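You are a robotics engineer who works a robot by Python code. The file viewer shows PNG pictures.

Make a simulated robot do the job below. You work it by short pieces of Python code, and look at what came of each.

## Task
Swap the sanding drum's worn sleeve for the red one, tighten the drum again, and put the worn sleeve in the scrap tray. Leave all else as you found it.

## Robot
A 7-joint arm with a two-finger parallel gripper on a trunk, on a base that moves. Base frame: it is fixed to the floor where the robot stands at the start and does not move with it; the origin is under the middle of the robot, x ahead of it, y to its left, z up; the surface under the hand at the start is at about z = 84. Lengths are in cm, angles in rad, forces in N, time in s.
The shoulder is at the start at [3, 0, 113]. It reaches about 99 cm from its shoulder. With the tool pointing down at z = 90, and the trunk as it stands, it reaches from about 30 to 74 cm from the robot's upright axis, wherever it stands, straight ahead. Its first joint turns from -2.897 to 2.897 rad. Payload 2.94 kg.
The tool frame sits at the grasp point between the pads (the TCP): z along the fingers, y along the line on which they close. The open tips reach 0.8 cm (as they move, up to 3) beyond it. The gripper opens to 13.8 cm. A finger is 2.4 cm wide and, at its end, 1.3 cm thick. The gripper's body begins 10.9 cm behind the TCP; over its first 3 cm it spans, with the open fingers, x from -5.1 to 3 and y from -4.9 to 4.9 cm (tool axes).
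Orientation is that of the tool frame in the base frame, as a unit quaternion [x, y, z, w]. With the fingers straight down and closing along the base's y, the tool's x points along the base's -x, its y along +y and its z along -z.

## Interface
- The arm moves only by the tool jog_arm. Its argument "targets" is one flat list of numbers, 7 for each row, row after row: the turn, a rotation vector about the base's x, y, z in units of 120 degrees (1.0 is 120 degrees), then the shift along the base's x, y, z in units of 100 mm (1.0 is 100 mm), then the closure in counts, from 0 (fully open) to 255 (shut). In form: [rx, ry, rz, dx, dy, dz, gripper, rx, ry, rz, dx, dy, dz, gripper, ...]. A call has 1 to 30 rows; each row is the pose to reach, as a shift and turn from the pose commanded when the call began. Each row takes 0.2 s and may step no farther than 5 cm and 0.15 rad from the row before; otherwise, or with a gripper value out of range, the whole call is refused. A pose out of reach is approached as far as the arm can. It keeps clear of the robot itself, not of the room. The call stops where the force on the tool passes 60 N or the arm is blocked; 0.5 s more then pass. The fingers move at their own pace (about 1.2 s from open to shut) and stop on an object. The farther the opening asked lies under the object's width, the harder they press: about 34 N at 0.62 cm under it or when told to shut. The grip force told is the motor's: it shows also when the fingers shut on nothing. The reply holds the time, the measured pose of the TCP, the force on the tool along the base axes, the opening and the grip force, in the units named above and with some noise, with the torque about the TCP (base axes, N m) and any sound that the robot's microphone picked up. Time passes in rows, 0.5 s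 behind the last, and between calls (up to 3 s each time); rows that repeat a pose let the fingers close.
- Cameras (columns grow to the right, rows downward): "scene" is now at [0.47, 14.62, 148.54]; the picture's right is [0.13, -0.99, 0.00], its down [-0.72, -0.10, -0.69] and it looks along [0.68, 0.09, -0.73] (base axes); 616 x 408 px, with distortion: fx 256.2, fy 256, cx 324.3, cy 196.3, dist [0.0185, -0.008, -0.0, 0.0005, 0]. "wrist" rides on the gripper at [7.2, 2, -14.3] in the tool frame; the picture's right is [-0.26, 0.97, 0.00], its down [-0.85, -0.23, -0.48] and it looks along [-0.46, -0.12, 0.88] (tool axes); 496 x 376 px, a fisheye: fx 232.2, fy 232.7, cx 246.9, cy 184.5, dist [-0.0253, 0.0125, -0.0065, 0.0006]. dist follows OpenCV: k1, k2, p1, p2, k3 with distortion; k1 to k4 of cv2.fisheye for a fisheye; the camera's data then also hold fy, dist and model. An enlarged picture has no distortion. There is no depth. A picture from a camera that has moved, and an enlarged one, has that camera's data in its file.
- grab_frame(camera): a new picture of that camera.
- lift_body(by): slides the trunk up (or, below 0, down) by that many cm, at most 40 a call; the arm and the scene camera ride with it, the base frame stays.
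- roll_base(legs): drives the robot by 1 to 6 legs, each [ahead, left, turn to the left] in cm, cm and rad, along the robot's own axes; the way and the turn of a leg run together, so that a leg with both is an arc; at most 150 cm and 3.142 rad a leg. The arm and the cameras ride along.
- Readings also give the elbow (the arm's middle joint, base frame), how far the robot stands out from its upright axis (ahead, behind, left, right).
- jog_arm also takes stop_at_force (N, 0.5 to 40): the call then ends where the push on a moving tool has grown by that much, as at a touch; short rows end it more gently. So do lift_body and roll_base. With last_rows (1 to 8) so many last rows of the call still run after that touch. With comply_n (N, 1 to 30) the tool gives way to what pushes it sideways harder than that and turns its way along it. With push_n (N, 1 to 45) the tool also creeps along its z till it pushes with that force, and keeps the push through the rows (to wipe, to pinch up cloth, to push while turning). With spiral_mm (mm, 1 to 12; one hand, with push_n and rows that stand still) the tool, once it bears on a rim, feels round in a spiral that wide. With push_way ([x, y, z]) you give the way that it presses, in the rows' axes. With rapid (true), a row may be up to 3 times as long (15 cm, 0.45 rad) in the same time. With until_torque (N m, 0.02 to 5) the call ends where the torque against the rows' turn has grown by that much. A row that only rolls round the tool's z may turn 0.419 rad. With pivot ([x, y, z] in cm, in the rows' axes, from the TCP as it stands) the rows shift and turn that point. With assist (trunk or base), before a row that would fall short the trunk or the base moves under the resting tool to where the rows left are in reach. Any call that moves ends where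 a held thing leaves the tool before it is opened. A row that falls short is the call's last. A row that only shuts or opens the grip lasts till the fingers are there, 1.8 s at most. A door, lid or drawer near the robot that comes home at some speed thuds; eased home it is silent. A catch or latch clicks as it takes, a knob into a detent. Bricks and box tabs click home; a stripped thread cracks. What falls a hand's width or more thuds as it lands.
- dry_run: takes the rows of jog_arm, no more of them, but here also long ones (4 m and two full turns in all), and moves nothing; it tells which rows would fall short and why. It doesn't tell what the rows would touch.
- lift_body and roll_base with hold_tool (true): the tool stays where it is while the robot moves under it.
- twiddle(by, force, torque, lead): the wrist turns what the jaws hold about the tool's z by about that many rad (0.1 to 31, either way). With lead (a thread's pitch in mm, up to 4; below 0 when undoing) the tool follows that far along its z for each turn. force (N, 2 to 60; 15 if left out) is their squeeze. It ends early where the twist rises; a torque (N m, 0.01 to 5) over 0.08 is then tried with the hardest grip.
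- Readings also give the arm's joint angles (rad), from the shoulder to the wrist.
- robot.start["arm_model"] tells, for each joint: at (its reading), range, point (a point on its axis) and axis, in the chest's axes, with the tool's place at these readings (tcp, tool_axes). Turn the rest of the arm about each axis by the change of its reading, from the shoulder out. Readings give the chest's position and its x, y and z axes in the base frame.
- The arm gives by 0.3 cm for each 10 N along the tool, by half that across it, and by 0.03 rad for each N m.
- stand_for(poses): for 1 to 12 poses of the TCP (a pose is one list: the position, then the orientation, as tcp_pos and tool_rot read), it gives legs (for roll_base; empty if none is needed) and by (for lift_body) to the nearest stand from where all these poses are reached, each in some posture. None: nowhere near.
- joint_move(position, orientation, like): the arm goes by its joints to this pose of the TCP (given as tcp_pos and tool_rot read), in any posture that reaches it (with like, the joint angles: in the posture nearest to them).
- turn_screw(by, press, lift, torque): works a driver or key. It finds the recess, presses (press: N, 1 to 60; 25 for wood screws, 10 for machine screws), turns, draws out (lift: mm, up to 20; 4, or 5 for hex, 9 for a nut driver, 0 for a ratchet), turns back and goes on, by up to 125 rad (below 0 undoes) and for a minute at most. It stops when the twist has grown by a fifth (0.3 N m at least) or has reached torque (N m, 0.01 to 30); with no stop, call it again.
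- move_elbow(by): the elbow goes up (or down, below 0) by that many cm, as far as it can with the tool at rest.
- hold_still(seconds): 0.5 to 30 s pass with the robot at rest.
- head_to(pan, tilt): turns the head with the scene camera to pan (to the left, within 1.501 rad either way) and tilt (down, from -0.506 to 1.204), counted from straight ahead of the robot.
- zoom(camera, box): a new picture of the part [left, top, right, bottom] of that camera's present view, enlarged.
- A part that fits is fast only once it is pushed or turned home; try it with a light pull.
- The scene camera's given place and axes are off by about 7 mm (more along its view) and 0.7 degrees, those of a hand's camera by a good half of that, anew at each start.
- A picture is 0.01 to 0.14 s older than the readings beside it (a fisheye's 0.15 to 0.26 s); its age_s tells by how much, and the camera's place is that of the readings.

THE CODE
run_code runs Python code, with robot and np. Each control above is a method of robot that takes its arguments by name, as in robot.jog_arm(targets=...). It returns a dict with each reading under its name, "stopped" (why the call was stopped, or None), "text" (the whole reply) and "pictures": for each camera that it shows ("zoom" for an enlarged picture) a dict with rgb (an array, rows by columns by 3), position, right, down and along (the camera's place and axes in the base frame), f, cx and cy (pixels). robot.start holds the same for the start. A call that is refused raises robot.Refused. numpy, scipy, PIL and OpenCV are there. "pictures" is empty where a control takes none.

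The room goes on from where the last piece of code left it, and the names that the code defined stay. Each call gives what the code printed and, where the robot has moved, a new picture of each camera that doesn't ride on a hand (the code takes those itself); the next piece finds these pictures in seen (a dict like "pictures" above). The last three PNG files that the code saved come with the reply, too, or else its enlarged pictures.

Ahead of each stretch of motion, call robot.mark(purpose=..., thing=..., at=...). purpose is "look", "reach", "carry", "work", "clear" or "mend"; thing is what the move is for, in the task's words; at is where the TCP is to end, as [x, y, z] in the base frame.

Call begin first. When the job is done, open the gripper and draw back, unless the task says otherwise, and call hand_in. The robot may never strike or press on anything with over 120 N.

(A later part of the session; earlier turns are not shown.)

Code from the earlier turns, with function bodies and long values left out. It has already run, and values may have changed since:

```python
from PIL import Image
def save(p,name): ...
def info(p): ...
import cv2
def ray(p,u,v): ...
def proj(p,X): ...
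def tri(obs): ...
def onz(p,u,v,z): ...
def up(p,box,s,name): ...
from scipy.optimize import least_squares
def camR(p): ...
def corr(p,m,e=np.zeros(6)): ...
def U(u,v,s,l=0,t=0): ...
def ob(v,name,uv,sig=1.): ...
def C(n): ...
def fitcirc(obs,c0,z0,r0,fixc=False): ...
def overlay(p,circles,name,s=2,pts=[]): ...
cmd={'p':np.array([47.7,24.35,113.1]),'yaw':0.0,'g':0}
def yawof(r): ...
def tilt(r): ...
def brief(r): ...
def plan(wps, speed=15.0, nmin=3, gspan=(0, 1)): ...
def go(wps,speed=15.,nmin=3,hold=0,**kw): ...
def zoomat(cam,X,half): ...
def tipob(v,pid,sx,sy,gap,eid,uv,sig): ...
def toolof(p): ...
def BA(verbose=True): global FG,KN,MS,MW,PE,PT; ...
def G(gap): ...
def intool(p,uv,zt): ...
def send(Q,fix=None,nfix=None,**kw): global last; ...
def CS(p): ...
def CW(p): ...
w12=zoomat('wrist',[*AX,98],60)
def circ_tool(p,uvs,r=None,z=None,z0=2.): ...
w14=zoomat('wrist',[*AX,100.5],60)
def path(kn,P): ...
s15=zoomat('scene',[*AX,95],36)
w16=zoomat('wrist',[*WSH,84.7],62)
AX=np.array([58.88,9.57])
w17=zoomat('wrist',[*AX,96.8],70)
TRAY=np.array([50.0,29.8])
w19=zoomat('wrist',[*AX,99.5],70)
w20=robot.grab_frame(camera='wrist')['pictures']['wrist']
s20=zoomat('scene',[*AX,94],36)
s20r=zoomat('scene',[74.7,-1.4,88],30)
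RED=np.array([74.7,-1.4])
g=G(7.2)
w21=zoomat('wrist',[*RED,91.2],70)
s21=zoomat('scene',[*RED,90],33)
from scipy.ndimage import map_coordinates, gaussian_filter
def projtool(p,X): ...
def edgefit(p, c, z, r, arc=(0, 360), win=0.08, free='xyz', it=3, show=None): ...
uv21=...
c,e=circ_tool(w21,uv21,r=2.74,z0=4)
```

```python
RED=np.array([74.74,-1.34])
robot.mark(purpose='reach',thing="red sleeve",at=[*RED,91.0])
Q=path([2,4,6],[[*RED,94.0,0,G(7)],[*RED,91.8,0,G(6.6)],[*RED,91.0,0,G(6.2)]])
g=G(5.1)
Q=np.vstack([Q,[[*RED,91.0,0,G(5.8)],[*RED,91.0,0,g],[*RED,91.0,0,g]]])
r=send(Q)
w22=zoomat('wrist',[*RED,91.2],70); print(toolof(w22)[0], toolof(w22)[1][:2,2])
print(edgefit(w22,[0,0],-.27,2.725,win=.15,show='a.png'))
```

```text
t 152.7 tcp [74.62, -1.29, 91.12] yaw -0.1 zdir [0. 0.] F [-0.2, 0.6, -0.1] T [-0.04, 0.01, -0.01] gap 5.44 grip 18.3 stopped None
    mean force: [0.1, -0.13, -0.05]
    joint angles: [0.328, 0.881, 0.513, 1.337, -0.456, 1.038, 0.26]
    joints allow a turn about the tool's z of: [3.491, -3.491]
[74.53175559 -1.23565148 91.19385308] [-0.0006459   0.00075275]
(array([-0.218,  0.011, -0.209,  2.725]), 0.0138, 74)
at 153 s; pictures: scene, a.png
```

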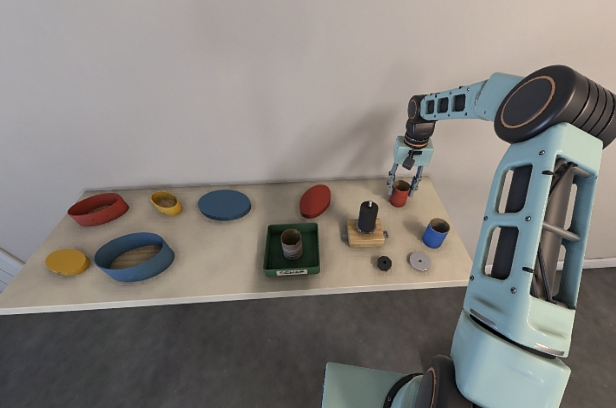

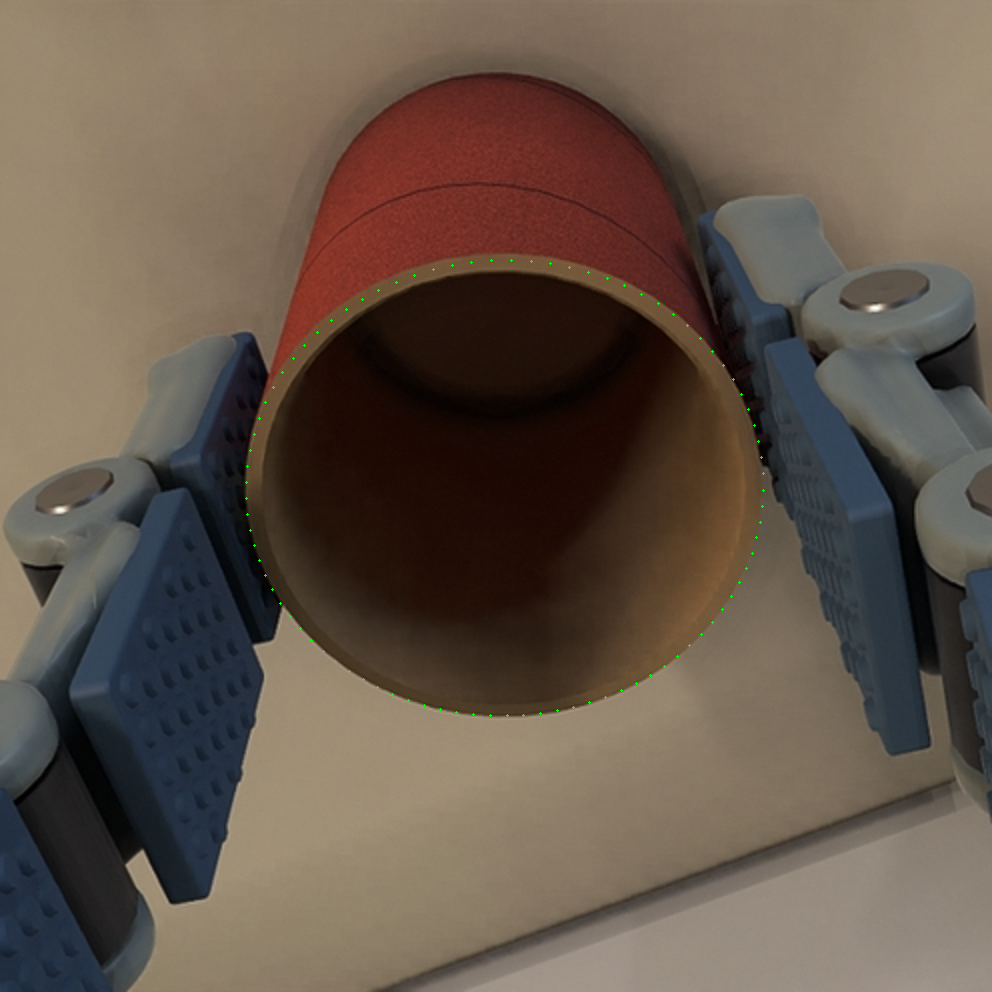

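```python
uv22=[U(*uv,2) for uv in [(246,490),(268,390),(335,305),(420,263),(505,253),(600,270),(690,322),(748,405),(764,490),(742,580),(680,657),(600,701),(510,716),(400,697),(315,645),(262,565)]]
c,e=circ_tool(w22,uv22,r=2.725,z0=0); print(c,e)
top22=edgefit(w22,c[:2],c[2],2.725,win=.05); print(top22)
print('bottom',edgefit(w22,c[:2],c[2]+7.62,2.725,arc=(-35,65),win=.2,free='xy'))
robot.mark(purpose='carry',thing="red sleeve",at=[*AX,96.7])
AXR=np.array([58.8,9.57])
r=send(path([2,5,8,11,14,17,19],[[*RED,93.5,0,g],[73.8,-0.7,102.5,0,g],[68.5,2.9,108.6,0,g],[61.3,7.9,109.6,0,g],[58.9,9.5,108.3,0,g],[*AXR,105.8,0,g],[*AXR,105.0,0,g]]))
w23=zoomat('wrist',[*AX,101.5],75); up(w23,(0,0,496,496),2,'a.png'); print(toolof(w23)[0], toolof(w23)[1][:2,2])
s23=zoomat('scene',[*AX,98],39); up(s23,(0,0,616,411),2,'b.png')
```

```text
[-0.107  0.041 -0.365] 0.041
(array([-0.092,  0.062, -0.386,  2.725]), 0.0107, 71)
bottom (array([-1.060e-01,  5.000e-03,  7.255e+00,  2.725e+00]), 0.0006, 90)
t 156.9 tcp [58.93, 9.56, 105.23] yaw -0.1 zdir [0. 0.] F [-0.3, 0.1, -0.3] T [0.0, 0.0, -0.03] gap 5.44 grip 18.8 stopped None
    joint angles: [0.363, 0.332, 0.7, 1.824, -0.241, 1.072, 0.428]
    joints allow a turn about the tool's z of: [2.793, -4.189]
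[ 58.7132276    9.64939588 105.03667662] [-0.00023442  0.00081575]
at 157 s; pictures: scene, a.png, b.png
```

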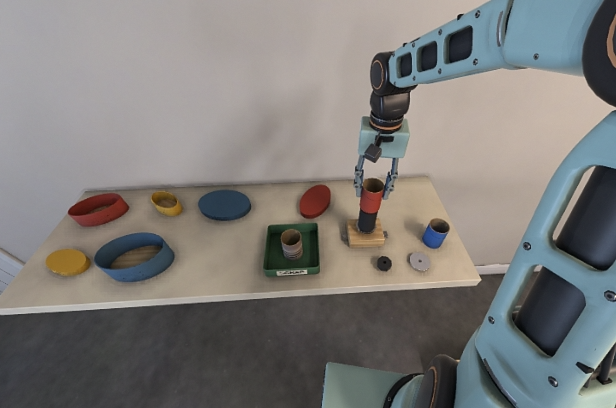

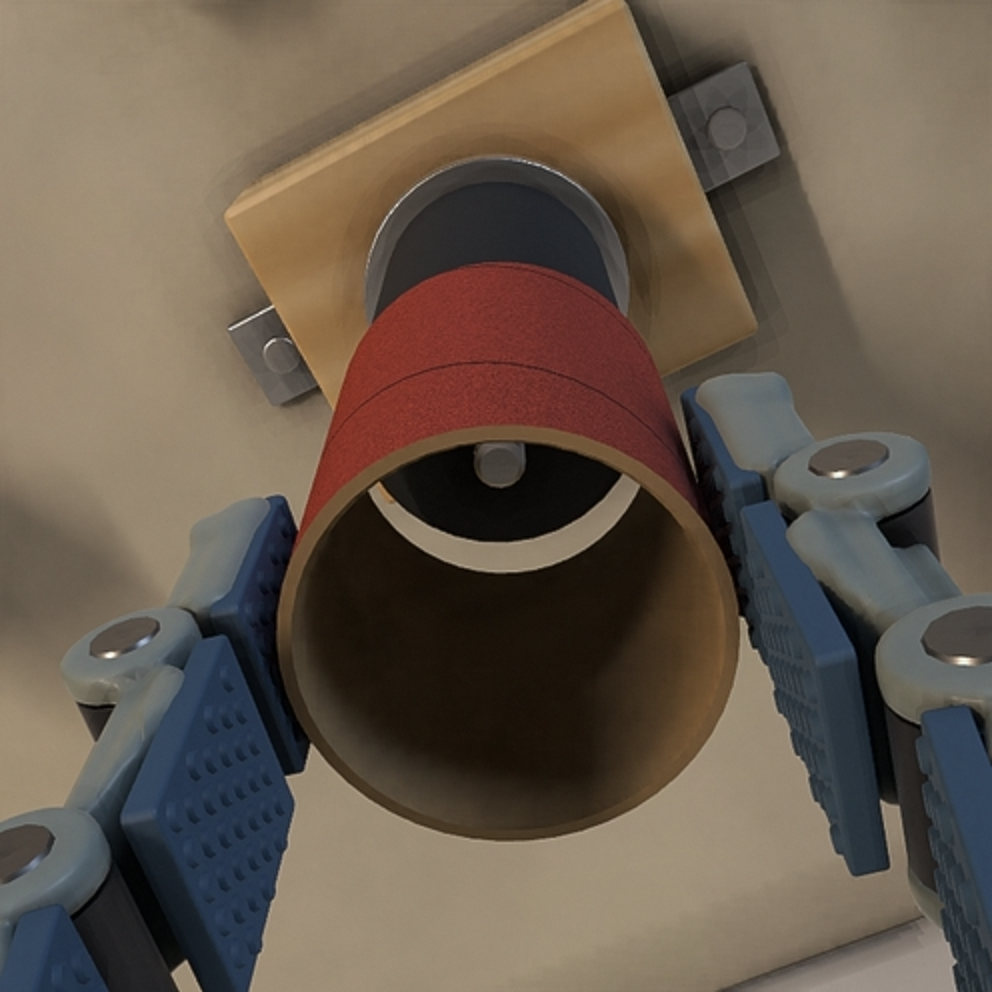

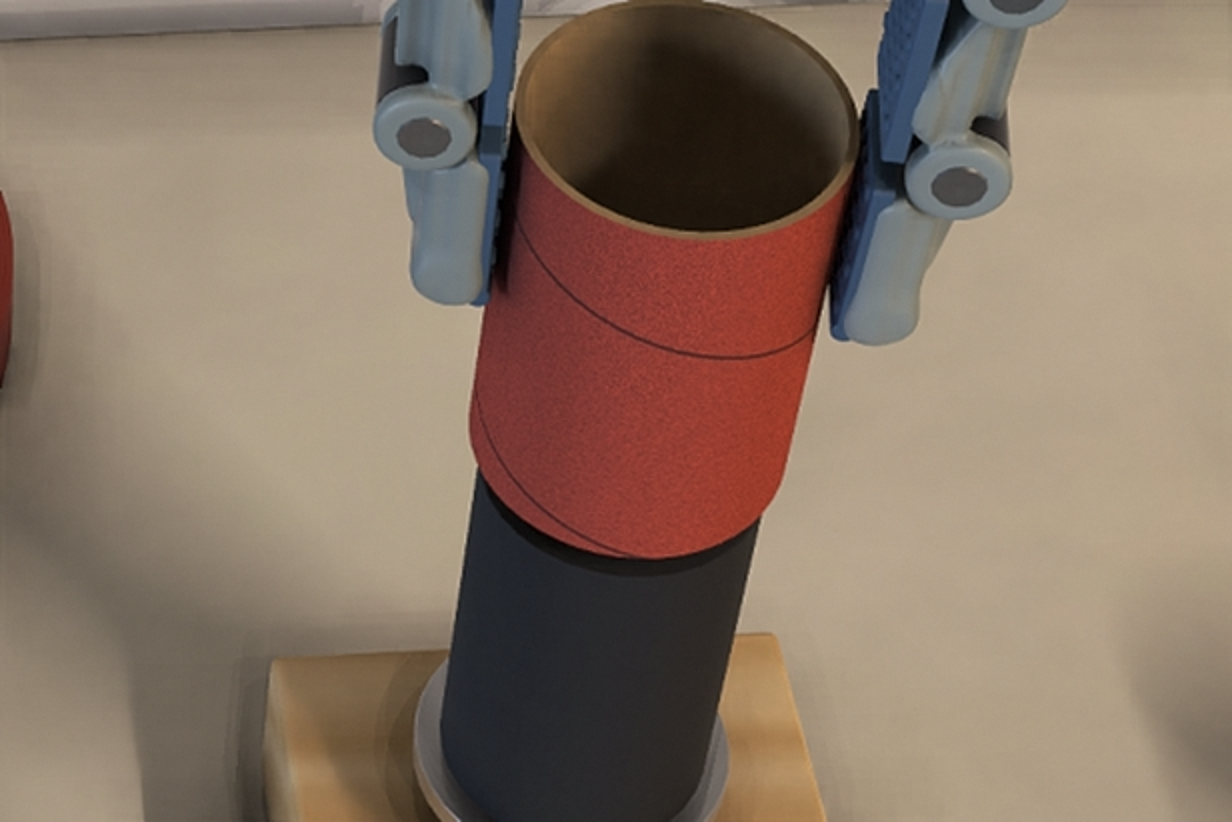

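```python
zb=7.25
print('top',edgefit(w23,[-.1,.04],-.37,2.725,win=.05))
bo=edgefit(w23,[-.1,0],zb,2.725,arc=(-30,60),win=.2,free='xy'); print('bottom outer',bo)
bi=edgefit(w23,[-.1,0],zb,2.55,arc=(140,250),win=.15,free='xy'); print('bottom inner',bi, edgefit(w23,[-.1,0],zb,2.55,arc=(140,250),win=.15,free='xyr'))
# drum radius from the earlier scene picture
o=[(CS(s20),U(*uv,2)) for uv in [(502,290),(530,225),(600,191),(730,205),(790,252),(812,315),(790,372),(740,406),(670,417),(590,401),(530,355)]]
print('drum top',fitcirc(o,AX,96.9,2.45), )
P=np.array([onz(p,*uv,96.9)[:2] for p,uv in o]); s=least_squares(lambda x:np.hypot(*(P-x[:2]).T)-x[2],[59,9.5,2.5]); print(s.x)
o=[(CS(s15),U(*uv,2)) for uv in [(464,355),(490,278),(570,233),(720,243),(790,300),(815,372),(790,440),(735,479),(660,489),(570,472),(500,425)]]
P=np.array([onz(p,*uv,96.9)[:2] for p,uv in o]); s=least_squares(lambda x:np.hypot(*(P-x[:2]).T)-x[2],[59,9.5,2.5]); print('worn',s.x)
for zd in (8.1,8.25):
    print(zd,'drum',edgefit(w23,[-.1,0],zd,2.46,arc=(140,250),win=.2,free='xy'),edgefit(w23,[-.1,0],zd,2.46,arc=(140,250),win=.2,free='xyr'),'stud',intool(w23,U(499,466,2),zd-2.5).round(3))
print('stud w17',intool(w17,U(504,651,2),-2.95).round(3))
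p=zoomat('wrist',[*AX,97],30); up(p,(0,0,496,496),2,'a.png'); w23z=p
```

```text
top (array([-0.099,  0.051, -0.358,  2.725]), 0.0099, 70)
bottom outer (array([-9.800e-02,  7.000e-03,  7.250e+00,  2.725e+00]), 0.0093, 88)
bottom inner (array([-0.145,  0.049,  7.25 ,  2.55 ]), 0.0113, 90) (array([-0.253,  0.01 ,  7.25 ,  2.448]), 0.0007, 90)
drum top (array([149.31,   0.  ,  11.94,  15.25]), np.float64(0.0))
[58.90112731  9.51382125  2.43689116]
worn [58.8436932   9.50761286  2.77684222]
8.1 drum (array([-0.017, -0.01 ,  8.1  ,  2.46 ]), 0.0003, 90) (array([-0.043, -0.018,  8.1  ,  2.437]), 0.0005, 90) stud [-0.093 -0.035  5.6  ]
8.25 drum (array([-0.084, -0.028,  8.25 ,  2.46 ]), 0.0001, 90) (array([-0.095, -0.031,  8.25 ,  2.451]), 0.0005, 90) stud [-0.149 -0.048  5.75 ]
stud w17 [-0.107 -0.074 -2.95 ]
at 157 s; pictures: a.png
```

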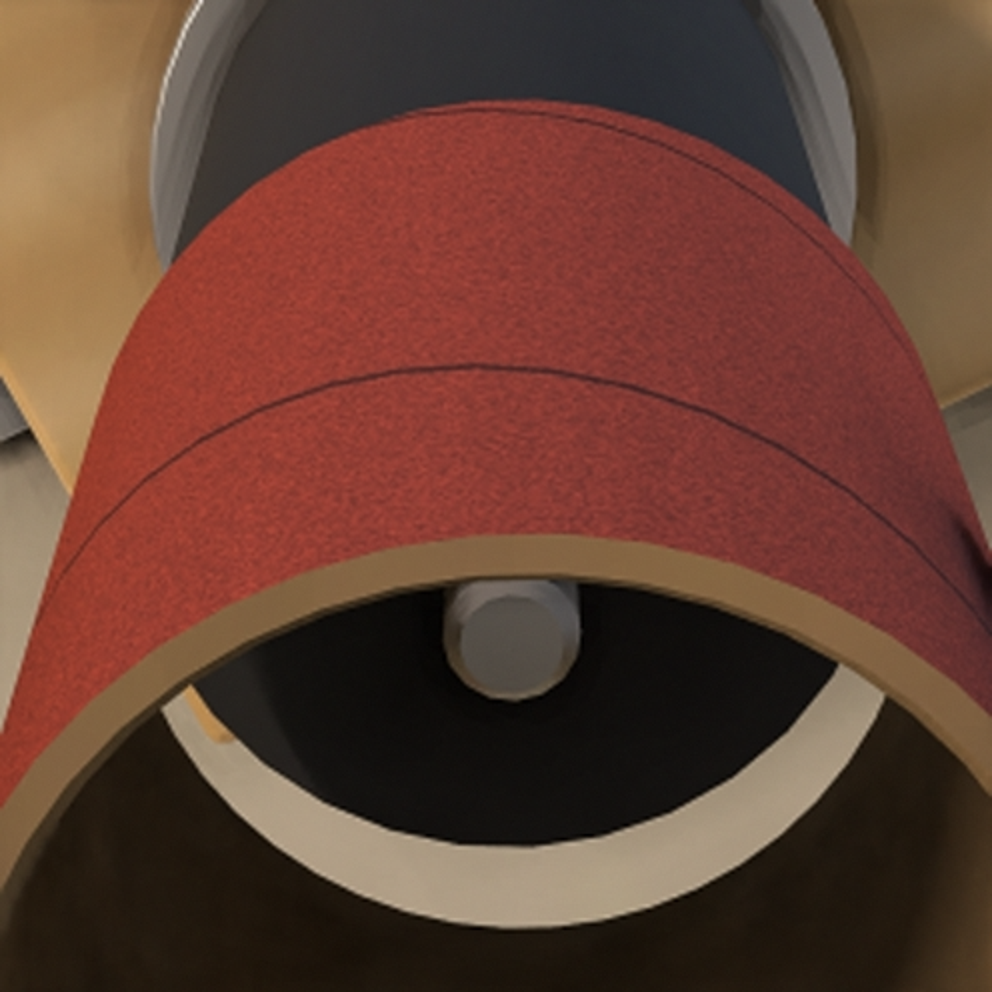

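```python
AXR=np.array([58.8,9.53])
robot.mark(purpose='work',thing="red sleeve",at=[*AXR,96.6])
zs=[104.7,104.35,104.05,103.7,103.2,102.4,101.4,100.4,99.4,98.4,97.6,97.1,96.8,96.6,96.4,96.2,96.0]
r=send(np.array([[*AXR,z,0,g] for z in zs]),stop_at_force=5)
w24=zoomat('wrist',np.array(r['tcp_pos'])+[0,0,.3],70); up(w24,(0,0,496,496),2,'a.png'); print(toolof(w24)[0], toolof(w24)[1][:2,2])
s24=zoomat('scene',[*AX,95],36); up(s24,(0,0,616,411),2,'b.png')
```

```text
t 158.5 tcp [58.84, 9.52, 103.89] yaw -0.1 zdir [0. 0.] F [-0.6, 0.9, -0.1] T [-0.03, 0.04, -0.01] gap 5.44 grip 18.4 stopped stopped in row 6: the force on the tool changed by as much as was asked; the commanded pose now lies on the row's line, as far along as the tool got
    joint angles: [0.356, 0.346, 0.691, 1.843, -0.251, 1.044, 0.433]
    joints allow a turn about the tool's z of: [2.793, -4.189]
    stopped in row 6: the force on the tool changed by as much as was asked; the commanded pose now lies on the row's line, as far along as the tool got
[ 58.76606159   9.58812275 103.9140704 ] [-0.0014641  0.0027157]
at 159 s; pictures: scene, a.png, b.png
```

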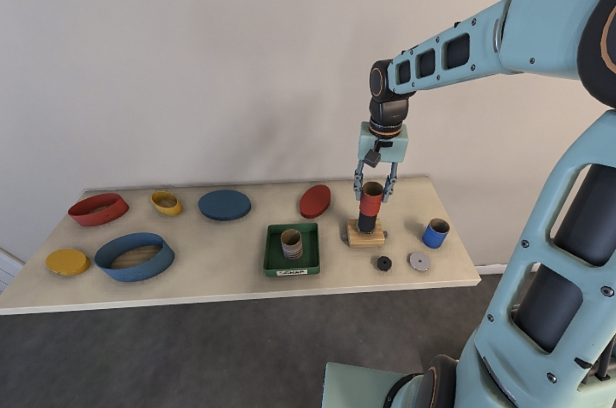

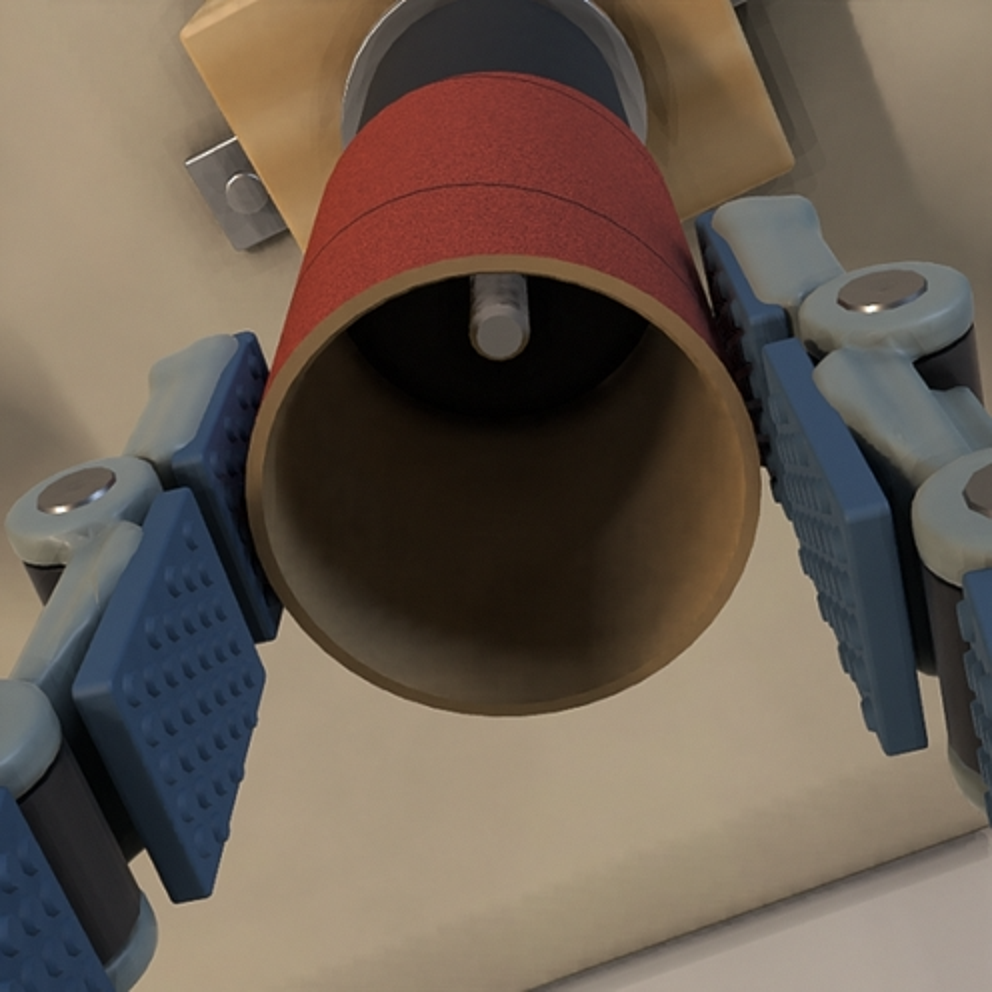

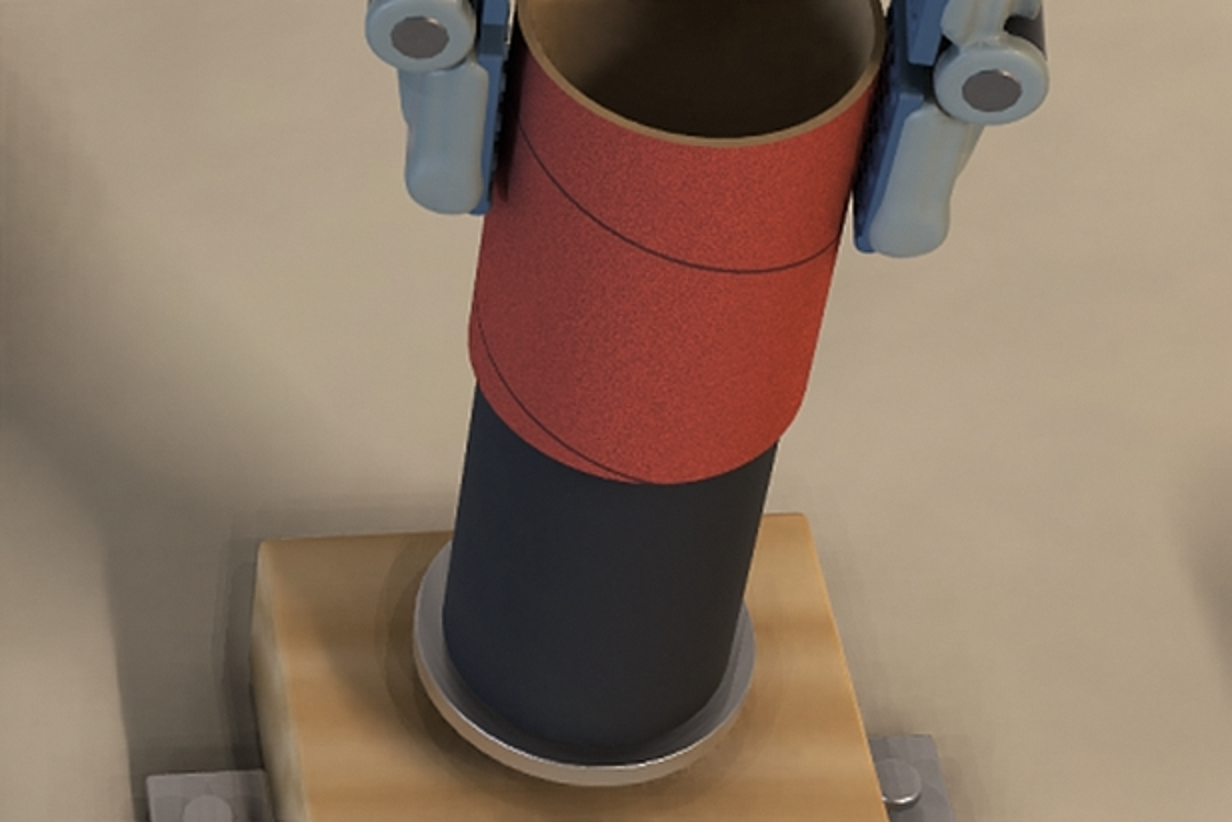

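```python
print('top',edgefit(w24,[-.1,.04],-.37,2.725,win=.05))
print('bottom outer',edgefit(w24,[-.1,0],zb,2.725,arc=(-30,60),win=.2,free='xy'))
p=zoomat('wrist',[*AX,97],30); w24z=p
im=np.clip((p['rgb']/255.)**.5*330,0,255).astype(np.uint8); Image.fromarray(im).resize((992,992),Image.BICUBIC).save('a.png')
for zd in (7.0,7.1,7.25): print(zd,'stud',intool(w24,U(499,333,2),zd-2.5).round(3))
def edgefit_w(q,c,z,r,arc=(0,360),win=0.1,free='xy',it=3):
    im=gaussian_filter(q['rgb'].astype(float),(0.7,0.7,0)); x=np.array([c[0],c[1],z,r],float)
    a=np.radians(np.linspace(*arc,70)); idx=['xyzr'.index(k) for k in free]
    for _ in range(it):
        ds=np.linspace(-win,win,41); pts=[]
        for t in a:
            uv=proj(q,np.c_[x[0]+(x[3]+ds)*np.cos(t),x[1]+(x[3]+ds)*np.sin(t),x[2]+0*ds])
            v=np.stack([map_coordinates(im[...,k],[uv[:,1],uv[:,0]],order=1,mode='nearest') for k in range(3)],1)
            gr=gaussian_filter(np.linalg.norm(np.gradient(v,axis=0),axis=1),2); j=gr.argmax()
            if 1<j<39: pts.append(uv[j])
        rays=[ray(q,*uv) for uv in pts]; o=rays[0][0]; D=np.array([d for _,d in rays])
        def res(y):
            xx=x.copy(); xx[idx]=y; P=o+D*((xx[2]-o[2])/D[:,2:3]); return np.hypot(P[:,0]-xx[0],P[:,1]-xx[1])-xx[3]
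        s=least_squares(res,x[idx],loss='cauchy',f_scale=0.02); x[idx]=s.x
    return x.round(3),round(float(np.median(np.abs(s.fun))),4),len(pts)
q=CS(s24)
print('flange',edgefit_w(q,AX,89.3,2.9,arc=(100,260),win=.2,free='xyr'),edgefit_w(CS(s20),AX,89.3,2.9,arc=(100,260),win=.2,free='xyr'))
print('drum top s20',edgefit_w(CS(s20),AX,96.9,2.44,arc=(-100,100),win=.2,free='xyr'))
for z in (96.9,96.75,96.6): print(z,edgefit_w(q,AX,z,2.75,arc=(105,245),win=.3,free='xyr'))
print(info(s24),info(s20))
p=zoomat('scene',[*AX,96.5],18); up(p,(0,0,616,411),2,'b.png')
```

```text
top (array([-0.111,  0.054, -0.358,  2.725]), 0.0114, 71)
bottom outer (array([-0.095,  0.014,  7.25 ,  2.725]), 0.0098, 89)
7.0 stud [-0.17   0.023  4.5  ]
7.1 stud [-0.21   0.014  4.6  ]
7.25 stud [-0.269  0.     4.75 ]
flange (array([58.932,  9.553, 89.3  ,  2.912]), 0.0096, 65) (array([58.89 ,  9.545, 89.3  ,  2.889]), 0.0098, 66)
drum top s20 (array([58.866,  9.526, 96.9  ,  2.44 ]), 0.0004, 66)
96.9 (array([58.525,  9.552, 96.9  ,  2.653]), 0.0007, 68)
96.75 (array([58.661,  9.536, 96.75 ,  2.663]), 0.0003, 68)
96.6 (array([58.794,  9.519, 96.6  ,  2.67 ]), 0.0011, 68)
{'position': [12.49, 14.62, 148.46], 'right': [0.1292, -0.9916, 0.0], 'down': [-0.7224, -0.0941, -0.685], 'along': [0.6793, 0.0885, -0.7285], 'f': 2192.3, 'cx': -65.2, 'cy': 70.6, 'age_s': 0.129, 'rgb': (411, 616, 3)} {'position': [12.48, 14.62, 148.4], 'right': [0.1292, -0.9916, 0.0], 'down': [-0.7224, -0.0941, -0.685], 'along': [0.6793, 0.0885, -0.7285], 'f': 2192.3, 'cx': -56.8, 'cy': 53.9, 'age_s': 0.134, 'rgb': (411, 616, 3)}
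at 159 s; pictures: a.png, b.png
```

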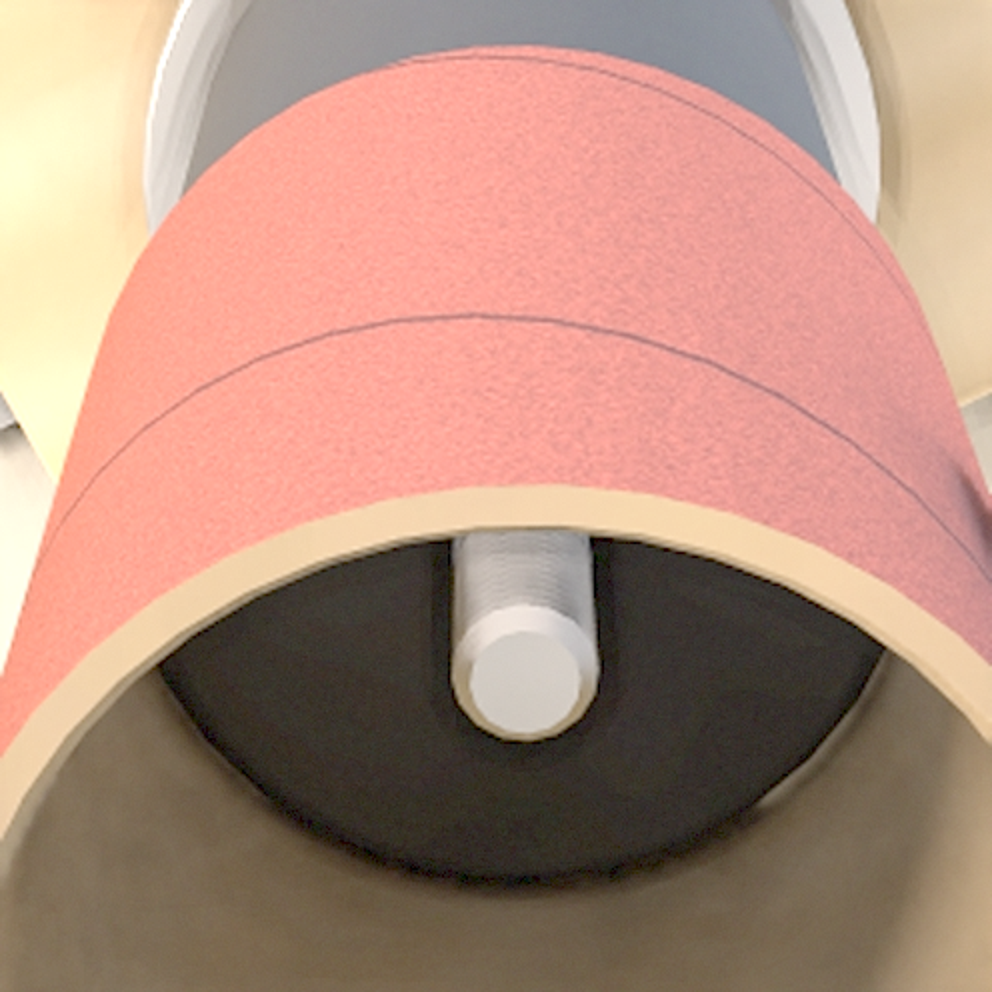

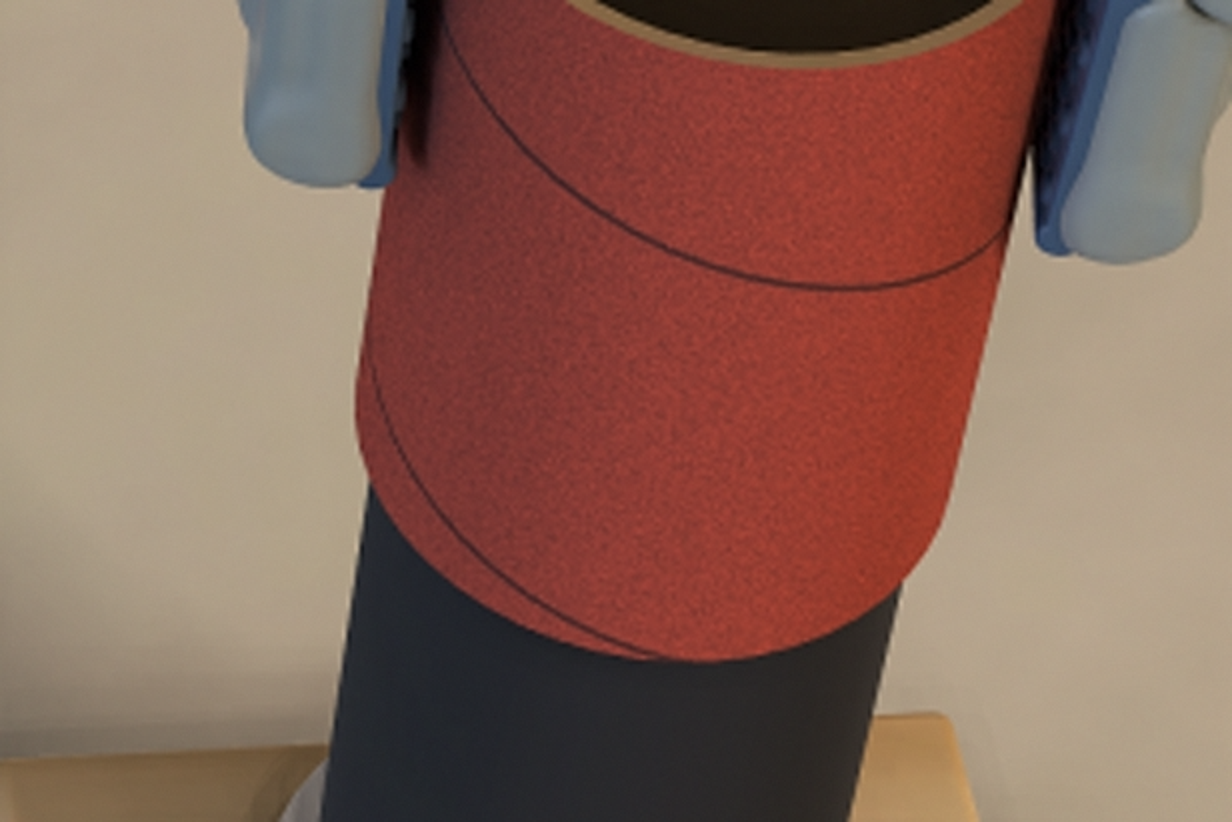

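```python
cmd['p']=np.array([*AXR,103.9]); cmd['yaw']=0.
AXR=np.array([58.94,9.51])
robot.mark(purpose='work',thing="red sleeve",at=[*AXR,96.6])
zs=[104.0,103.95,103.75,103.5,103.1,102.4,101.4,100.4,99.4,98.4,97.6,97.1,96.8,96.6,96.4,96.2,96.0,95.8]
r=send(np.array([[*AXR,z,0,g] for z in zs]),stop_at_force=6)
w25=zoomat('wrist',np.array(r['tcp_pos'])+[0,0,.3],70); up(w25,(0,0,496,496),2,'a.png'); print(toolof(w25)[0], toolof(w25)[1][:2,2])
s25=zoomat('scene',[*AX,95],36); up(s25,(0,0,616,411),2,'b.png')
```

```text
t 160.8 tcp [58.83, 9.61, 102.32] yaw -0.1 zdir [0. 0.] F [0.6, 0.0, -2.0] T [0.01, -0.03, 0.02] gap 5.44 grip 18.2 stopped stopped in row 7: the force on the tool changed by as much as was asked; the commanded pose now lies on the row's line, as far along as the tool got
    joint angles: [0.339, 0.37, 0.674, 1.862, -0.271, 1.002, 0.449]
    joints allow a turn about the tool's z of: [2.793, -4.189]
    stopped in row 7: the force on the tool changed by as much as was asked; the commanded pose now lies on the row's line, as far along as the tool got
[ 58.82599825   9.50064816 102.19433302] [0.0006564  0.00019592]
at 161 s; pictures: scene, a.png, b.png
```

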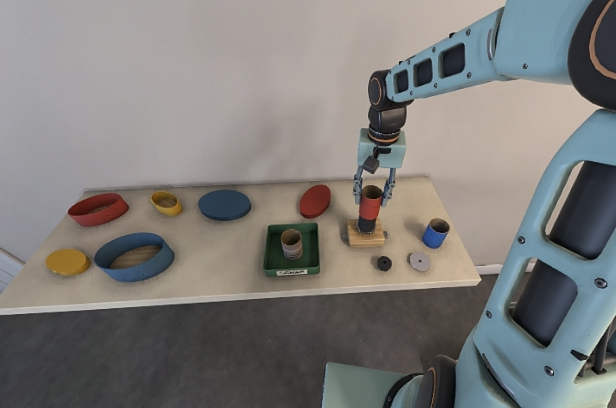

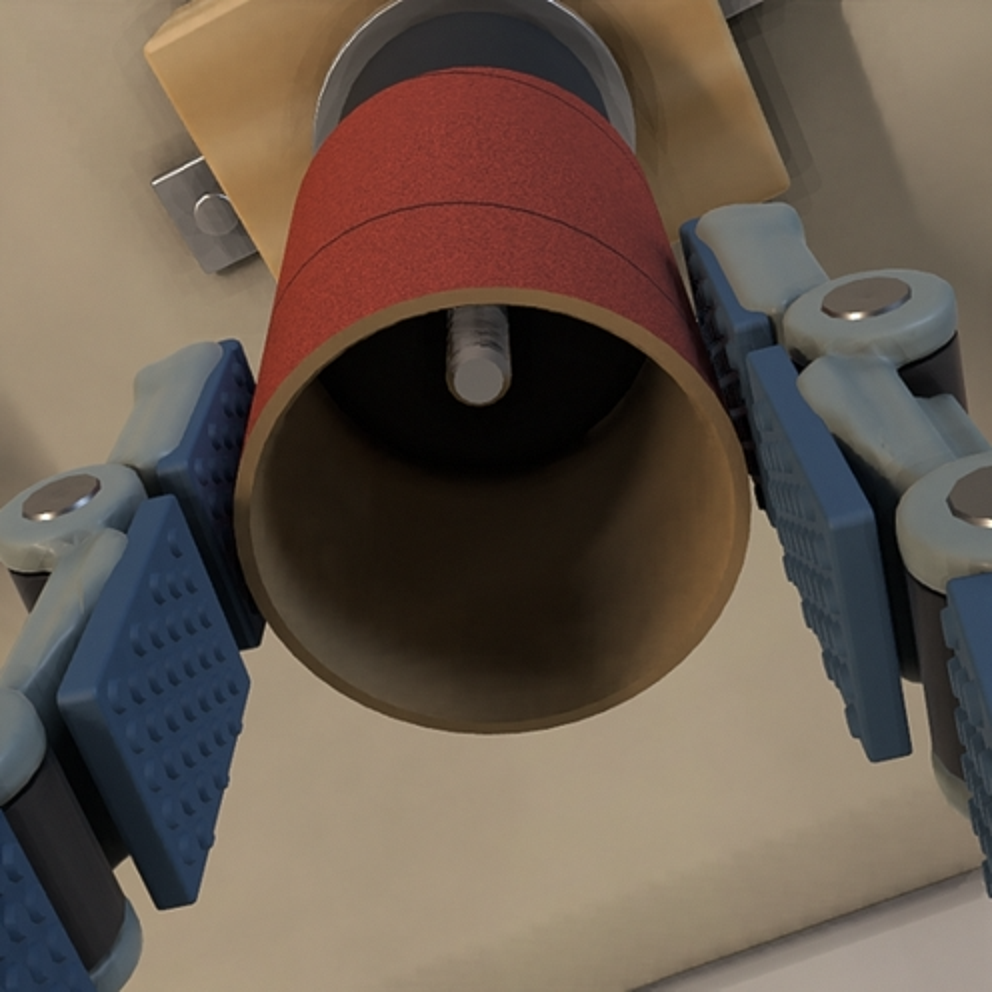

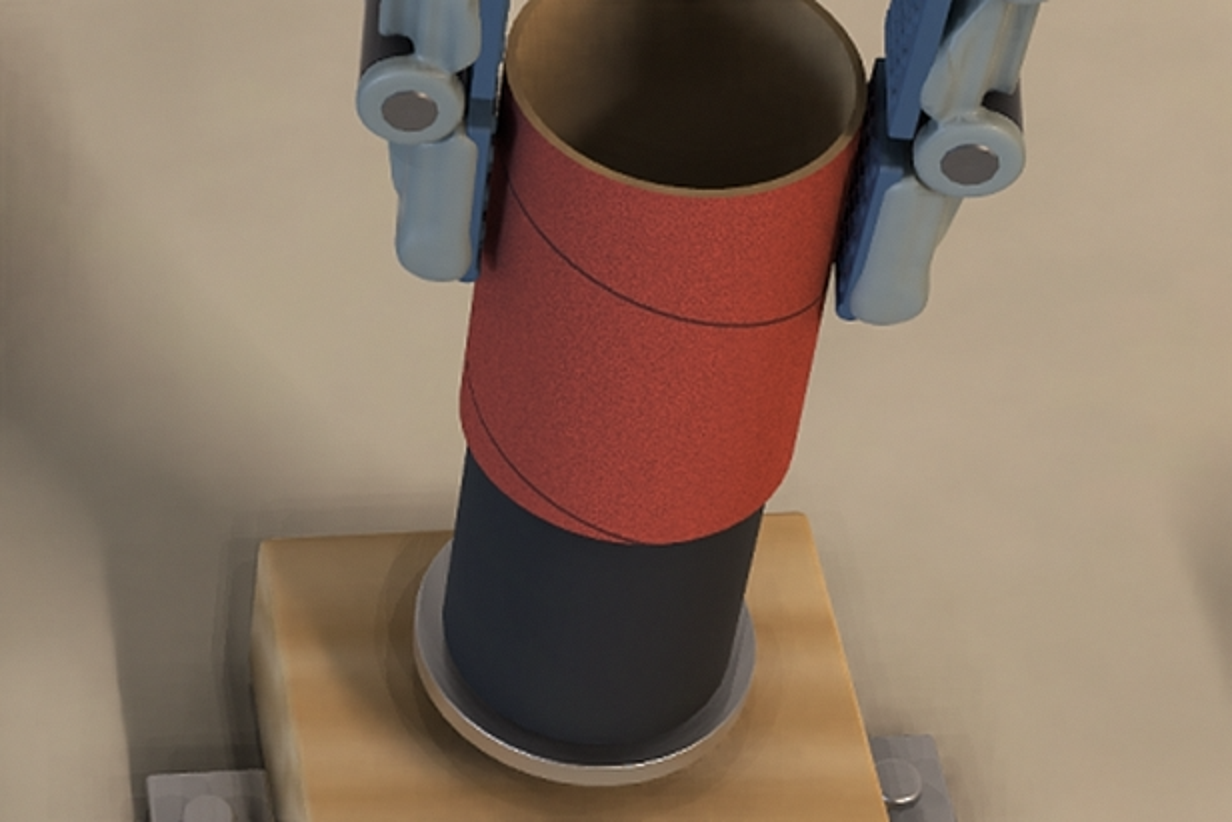

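```python
uv25=[U(*uv,2) for uv in [(235,510),(258,412),(325,333),(405,296),(490,287),(585,301),(675,352),(733,432),(751,515),(728,600),(665,677),(585,720),(495,734),(390,715),(303,662),(250,585)]]
c,e=circ_tool(w25,uv25,r=2.725,z0=0); print(c,e)
t25=edgefit(w25,c[:2],c[2],2.725,win=.05); print('top',t25)
print('bottom',edgefit(w25,[0,0],t25[0][2]+7.61,2.725,arc=(-30,60),win=.25,free='xy'),edgefit(w25,[0,0],t25[0][2]+7.61,2.725,arc=(-30,60),win=.25,free='xyr'))
print('bottom before',edgefit(w24,[-.1,0],zb,2.725,arc=(-30,60),win=.2,free='xyr'),edgefit(w22,[-.1,0],zb,2.725,arc=(-30,60),win=.2,free='xyr'))
print('stud',intool(w25,U(479,376,2),102.25-99.3).round(3))
q=CS(s25)
for z in (95.3,95.1): print(z,edgefit_w(q,AX,z,2.75,arc=(105,245),win=.3,free='xyr'))
p=zoomat('wrist',[*AX,96],36); w25z=p
im=np.clip((p['rgb']/255.)**.6*300,0,255).astype(np.uint8); Image.fromarray(im).resize((992,992),Image.BICUBIC).save('a.png')
p=zoomat('scene',[*AX,98],30); up(p,(0,0,616,411),2,'b.png')
```

```text
[-0.382 -0.001 -0.222] 0.048
top (array([-0.4  , -0.004, -0.205,  2.725]), 0.0103, 86)
bottom (array([ 0.07 , -0.032,  7.405,  2.725]), 0.0002, 90) (array([ 0.023, -0.042,  7.405,  2.769]), 0.0003, 90)
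bottom before (array([-0.058,  0.022,  7.25 ,  2.69 ]), 0.0003, 88) (array([-0.043,  0.023,  7.25 ,  2.667]), 0.0003, 90)
stud [ 0.005 -0.009  2.95 ]
95.3 (array([58.667,  9.527, 95.3  ,  2.715]), 0.0013, 68)
95.1 (array([58.832,  9.509, 95.1  ,  2.718]), 0.0017, 68)
at 161 s; pictures: a.png, b.png
```

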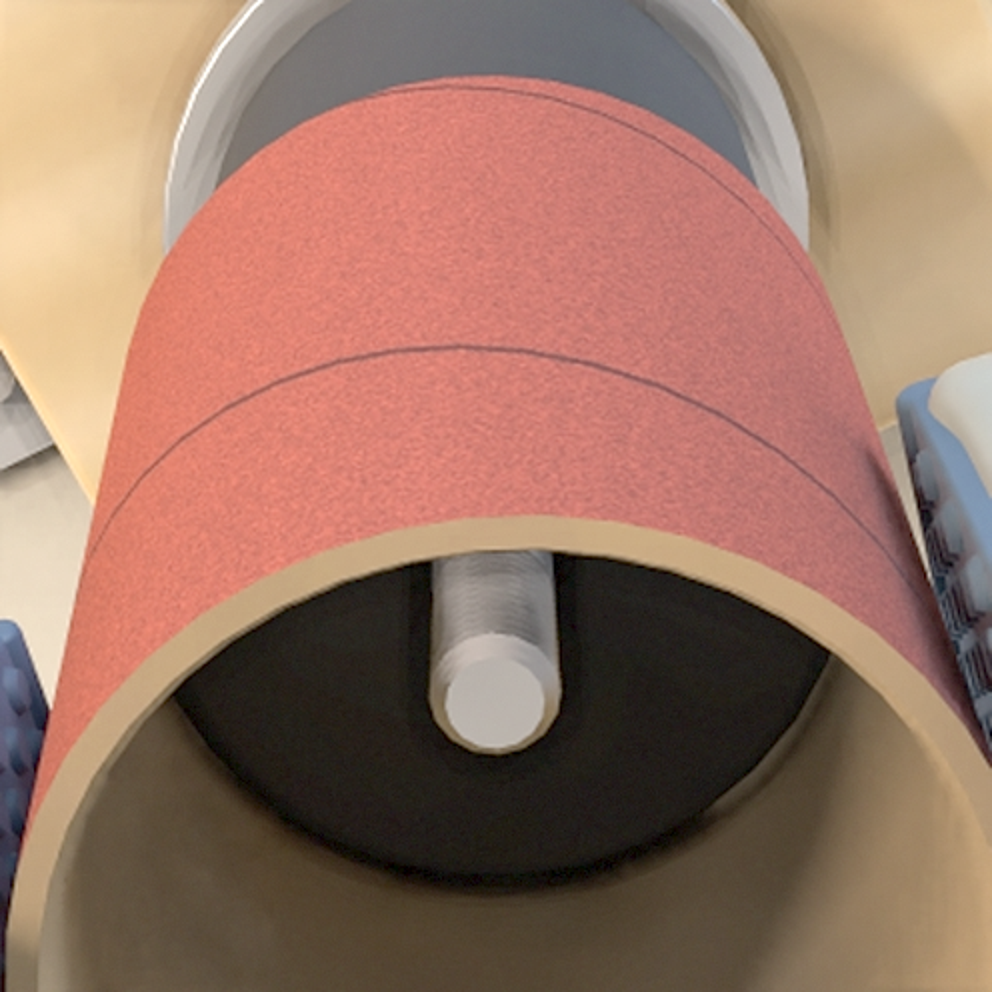

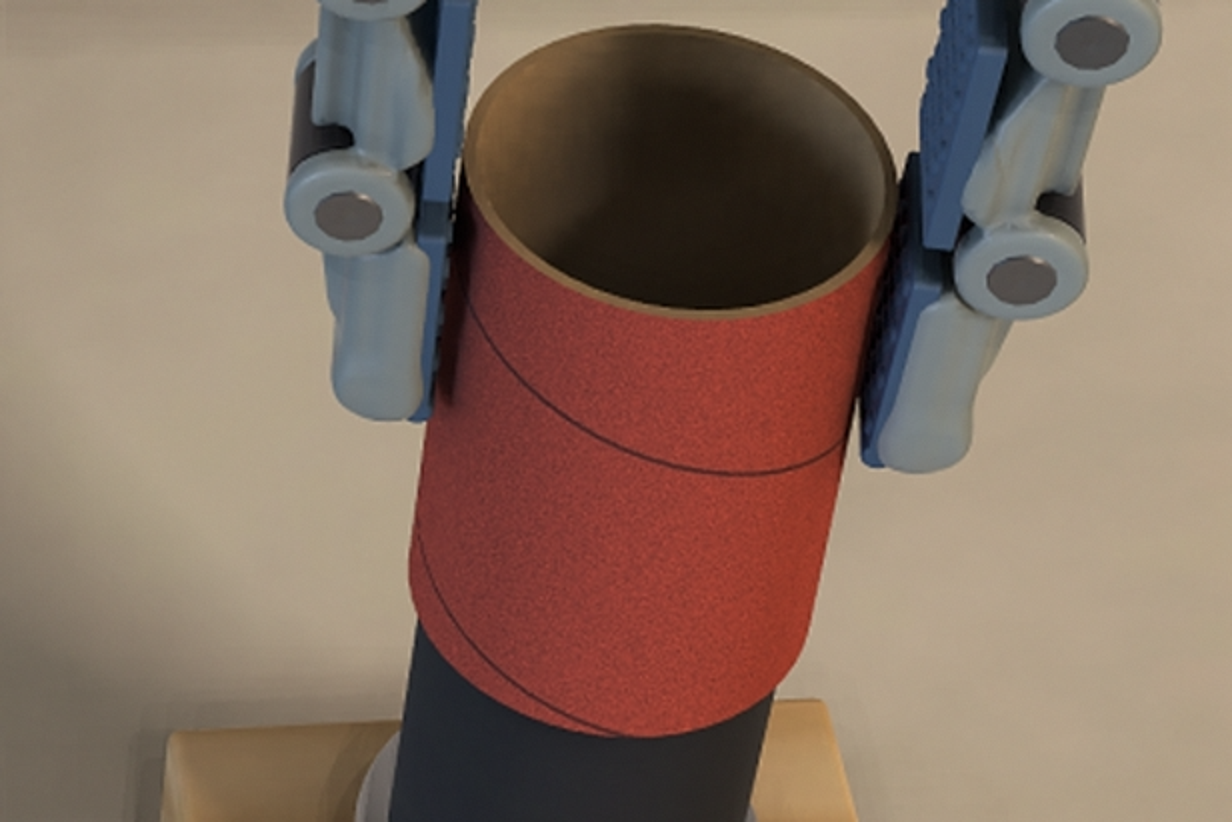

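```python
def cylpts(x,h,r,a):
    # x: top centre (3), lean (dx/dz, dy/dz); h: depth below the top
    ax=np.array([x[3],x[4],1.]); ax/=np.linalg.norm(ax); e1=np.cross([0,1,0],ax); e1/=np.linalg.norm(e1); e2=np.cross(ax,e1)
    a=np.atleast_1d(a); r=np.broadcast_to(r,a.shape)
    return x[:3]-h*ax+r[:,None]*(np.cos(a)[:,None]*e1+np.sin(a)[:,None]*e2)
def findedges(q,x,h,r,arc,win):
    im=gaussian_filter(q['rgb'].astype(float),(0.7,0.7,0)); out=[]; ds=np.linspace(-win,win,41); H,W=im.shape[:2]
    for t in np.radians(np.linspace(*arc,60)):
        uv=proj(q,cylpts(x,h,r+ds,np.full(41,t)))
        if uv.min()<1 or uv[:,0].max()>W-2 or uv[:,1].max()>H-2: continue
        v=np.stack([map_coordinates(im[...,k],[uv[:,1],uv[:,0]],order=1,mode='nearest') for k in range(3)],1)
        gr=gaussian_filter(np.linalg.norm(np.gradient(v,axis=0),axis=1),2); j=gr.argmax()
        if 1<j<39: out.append(uv[j])
    return out
def circres(q,x,h,r,rays):
    ax=np.array([x[3],x[4],1.]); ax/=np.linalg.norm(ax); c=x[:3]-h*ax; o=np.array(q['position'],float)
    P=o+rays*(((c-o)@ax)/(rays@ax))[:,None]; return np.linalg.norm(P-c,axis=1)-r
def rs(q,uvs): return np.array([ray(q,*uv)[1] for uv in uvs])
def fitcyl(data,x0,r=2.725):
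    s=least_squares(lambda x:np.concatenate([circres(q,x,h,r,R_) for q,h,R_ in data]),x0,loss='cauchy',f_scale=.02); return s.x,np.median(np.abs(s.fun))
L=7.61
res={}
for nm,wp,sp,x0 in (('24',w24,s24,[58.87,9.6,104.27,0,0]),('25',w25,s25,[59.22,9.5,102.4,0.062,0.003])):
    q=CW(wp); x=np.array(x0,float)
    d=[(q,0,rs(q,findedges(q,x,0,2.725,(0,360),.07))),(q,L,rs(q,findedges(q,x,L,2.725,(150,240),.25)))]
    x,e=fitcyl(d,x); Tp,Tr=toolof(wp); print(nm,'wrist',x.round(3),e,'top in tool',(Tr.T@(x[:3]-Tp)).round(3)); res[nm]=(x,d)
    q=CS(sp); xs=x.copy()
    uvt={'24':[(520,20),(560,88),(640,133),(725,147),(800,135),(865,90)],'25':[(503,75),(540,142),(620,186),(705,197),(790,180),(850,135),(868,80)]}[nm]
    uvb={'24':[(472,365),(510,428),(580,471),(660,484),(735,470),(790,428)],'25':[(463,430),(500,488),(570,532),(645,545),(720,532),(775,492)]}[nm]
    ds=[(q,0,rs(q,[U(*u,2) for u in uvt])),(q,L,rs(q,[U(*u,2) for u in uvb]))]
    xs,e=fitcyl(ds,xs); print('   scene',xs.round(3),e); res[nm+'s']=ds
    xj,e=fitcyl(d+ds*8,x); print('   joint',xj.round(3),e,'bottom',(xj[:2]-L*xj[3:]).round(3))
print('stud',onz(CW(w25),*U(479,376,2),99.3),onz(CW(w24),*U(499,333,2),99.3),onz(CW(w23),*U(499,466,2),99.3),onz(CW(w17),*U(504,651,2),99.3))
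```

```text
24 wrist [ 5.88870e+01  9.59700e+00  1.04252e+02  4.00000e-03 -7.00000e-03] 0.009698114992781726 top in tool [-0.121  0.01  -0.338]
   scene [ 6.02080e+01  9.33000e+00  1.02698e+02  2.20000e-02 -1.00000e-03] 0.004189402112131813
   joint [ 5.88880e+01  9.54100e+00  1.04125e+02  0.00000e+00 -1.10000e-02] 0.019182460688517367 bottom [58.887  9.625]
25 wrist [5.91780e+01 9.49600e+00 1.02402e+02 6.00000e-02 2.00000e-03] 0.004876661428849793 top in tool [-0.353 -0.004 -0.208]
   scene [5.87420e+01 9.66400e+00 1.03072e+02 3.90000e-02 2.50000e-02] 0.010658959681804081
   joint [5.90360e+01 9.60000e+00 1.02754e+02 4.90000e-02 1.20000e-02] 0.01411307387298777 bottom [58.665  9.51 ]
stud [58.7994015   9.49814024 99.3       ] [58.97465611  9.61317224 99.3       ] [58.85581171  9.60659954 99.3       ] [59.13337857  9.5493287  99.3       ]
at 161 s; pictures: none, as the robot has not moved
```

```python
cmd['p']=np.array([*AXR,102.27]); cmd['yaw']=0.
AXR2=AXR+[-0.33,0.02]
robot.mark(purpose='mend',thing="red sleeve",at=[*AXR2,101.6])
Q=np.array([[*(AXR+(AXR2-AXR)/2),102.28,0,g],[*AXR2,102.28,0,g],[*AXR2,102.1,0,g],[*AXR2,101.8,0,g],[*AXR2,101.35,0,g],[*AXR2,100.85,0,g],[*AXR2,100.35,0,g]])
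r=send(Q,fix=(-0.052,0),nfix=2,stop_at_force=7)
w26=zoomat('wrist',np.array(r['tcp_pos'])+[0,0,-1],72); up(w26,(0,0,496,496),2,'a.png'); print(toolof(w26)[0], toolof(w26)[1][:2,2])
s26=zoomat('scene',[*AX,95.5],36); up(s26,(0,0,616,411),2,'b.png')
Tp,Tr=toolof(w26); q=CW(w26); x=np.r_[Tp+Tr@[-.35,0,-.21],0.005,0]
for _ in range(2):
    d=[(q,0,rs(q,findedges(q,x,0,2.725,(0,360),.07))),(q,L,rs(q,findedges(q,x,L,2.725,(150,240),.25)))]
    x,e=fitcyl(d,x); print(x.round(3).tolist(),e,'top in tool',(Tr.T@(x[:3]-Tp)).round(3))
```

```text
t 162.6 tcp [58.53, 9.64, 100.38] yaw -0.1 zdir [ 0.05  -0.004] F [0.2, -0.7, -0.5] T [-0.04, 0.04, -0.02] gap 5.44 grip 18.1 stopped None
    joint angles: [0.326, 0.354, 0.658, 1.943, -0.302, 0.887, 0.483]
    joints allow a turn about the tool's z of: [2.793, -4.189]
[ 58.44447981   9.55430306 100.20652606] [ 0.04925801 -0.00225826]
[58.794, 9.55, 100.405, 0.011, 0.004] 0.003990419157043679 top in tool [-0.359 -0.005 -0.181]
[58.796, 9.548, 100.397, 0.011, 0.004] 0.0030899887354343125 top in tool [-0.361 -0.007 -0.172]
at 163 s; pictures: scene, a.png, b.png
```

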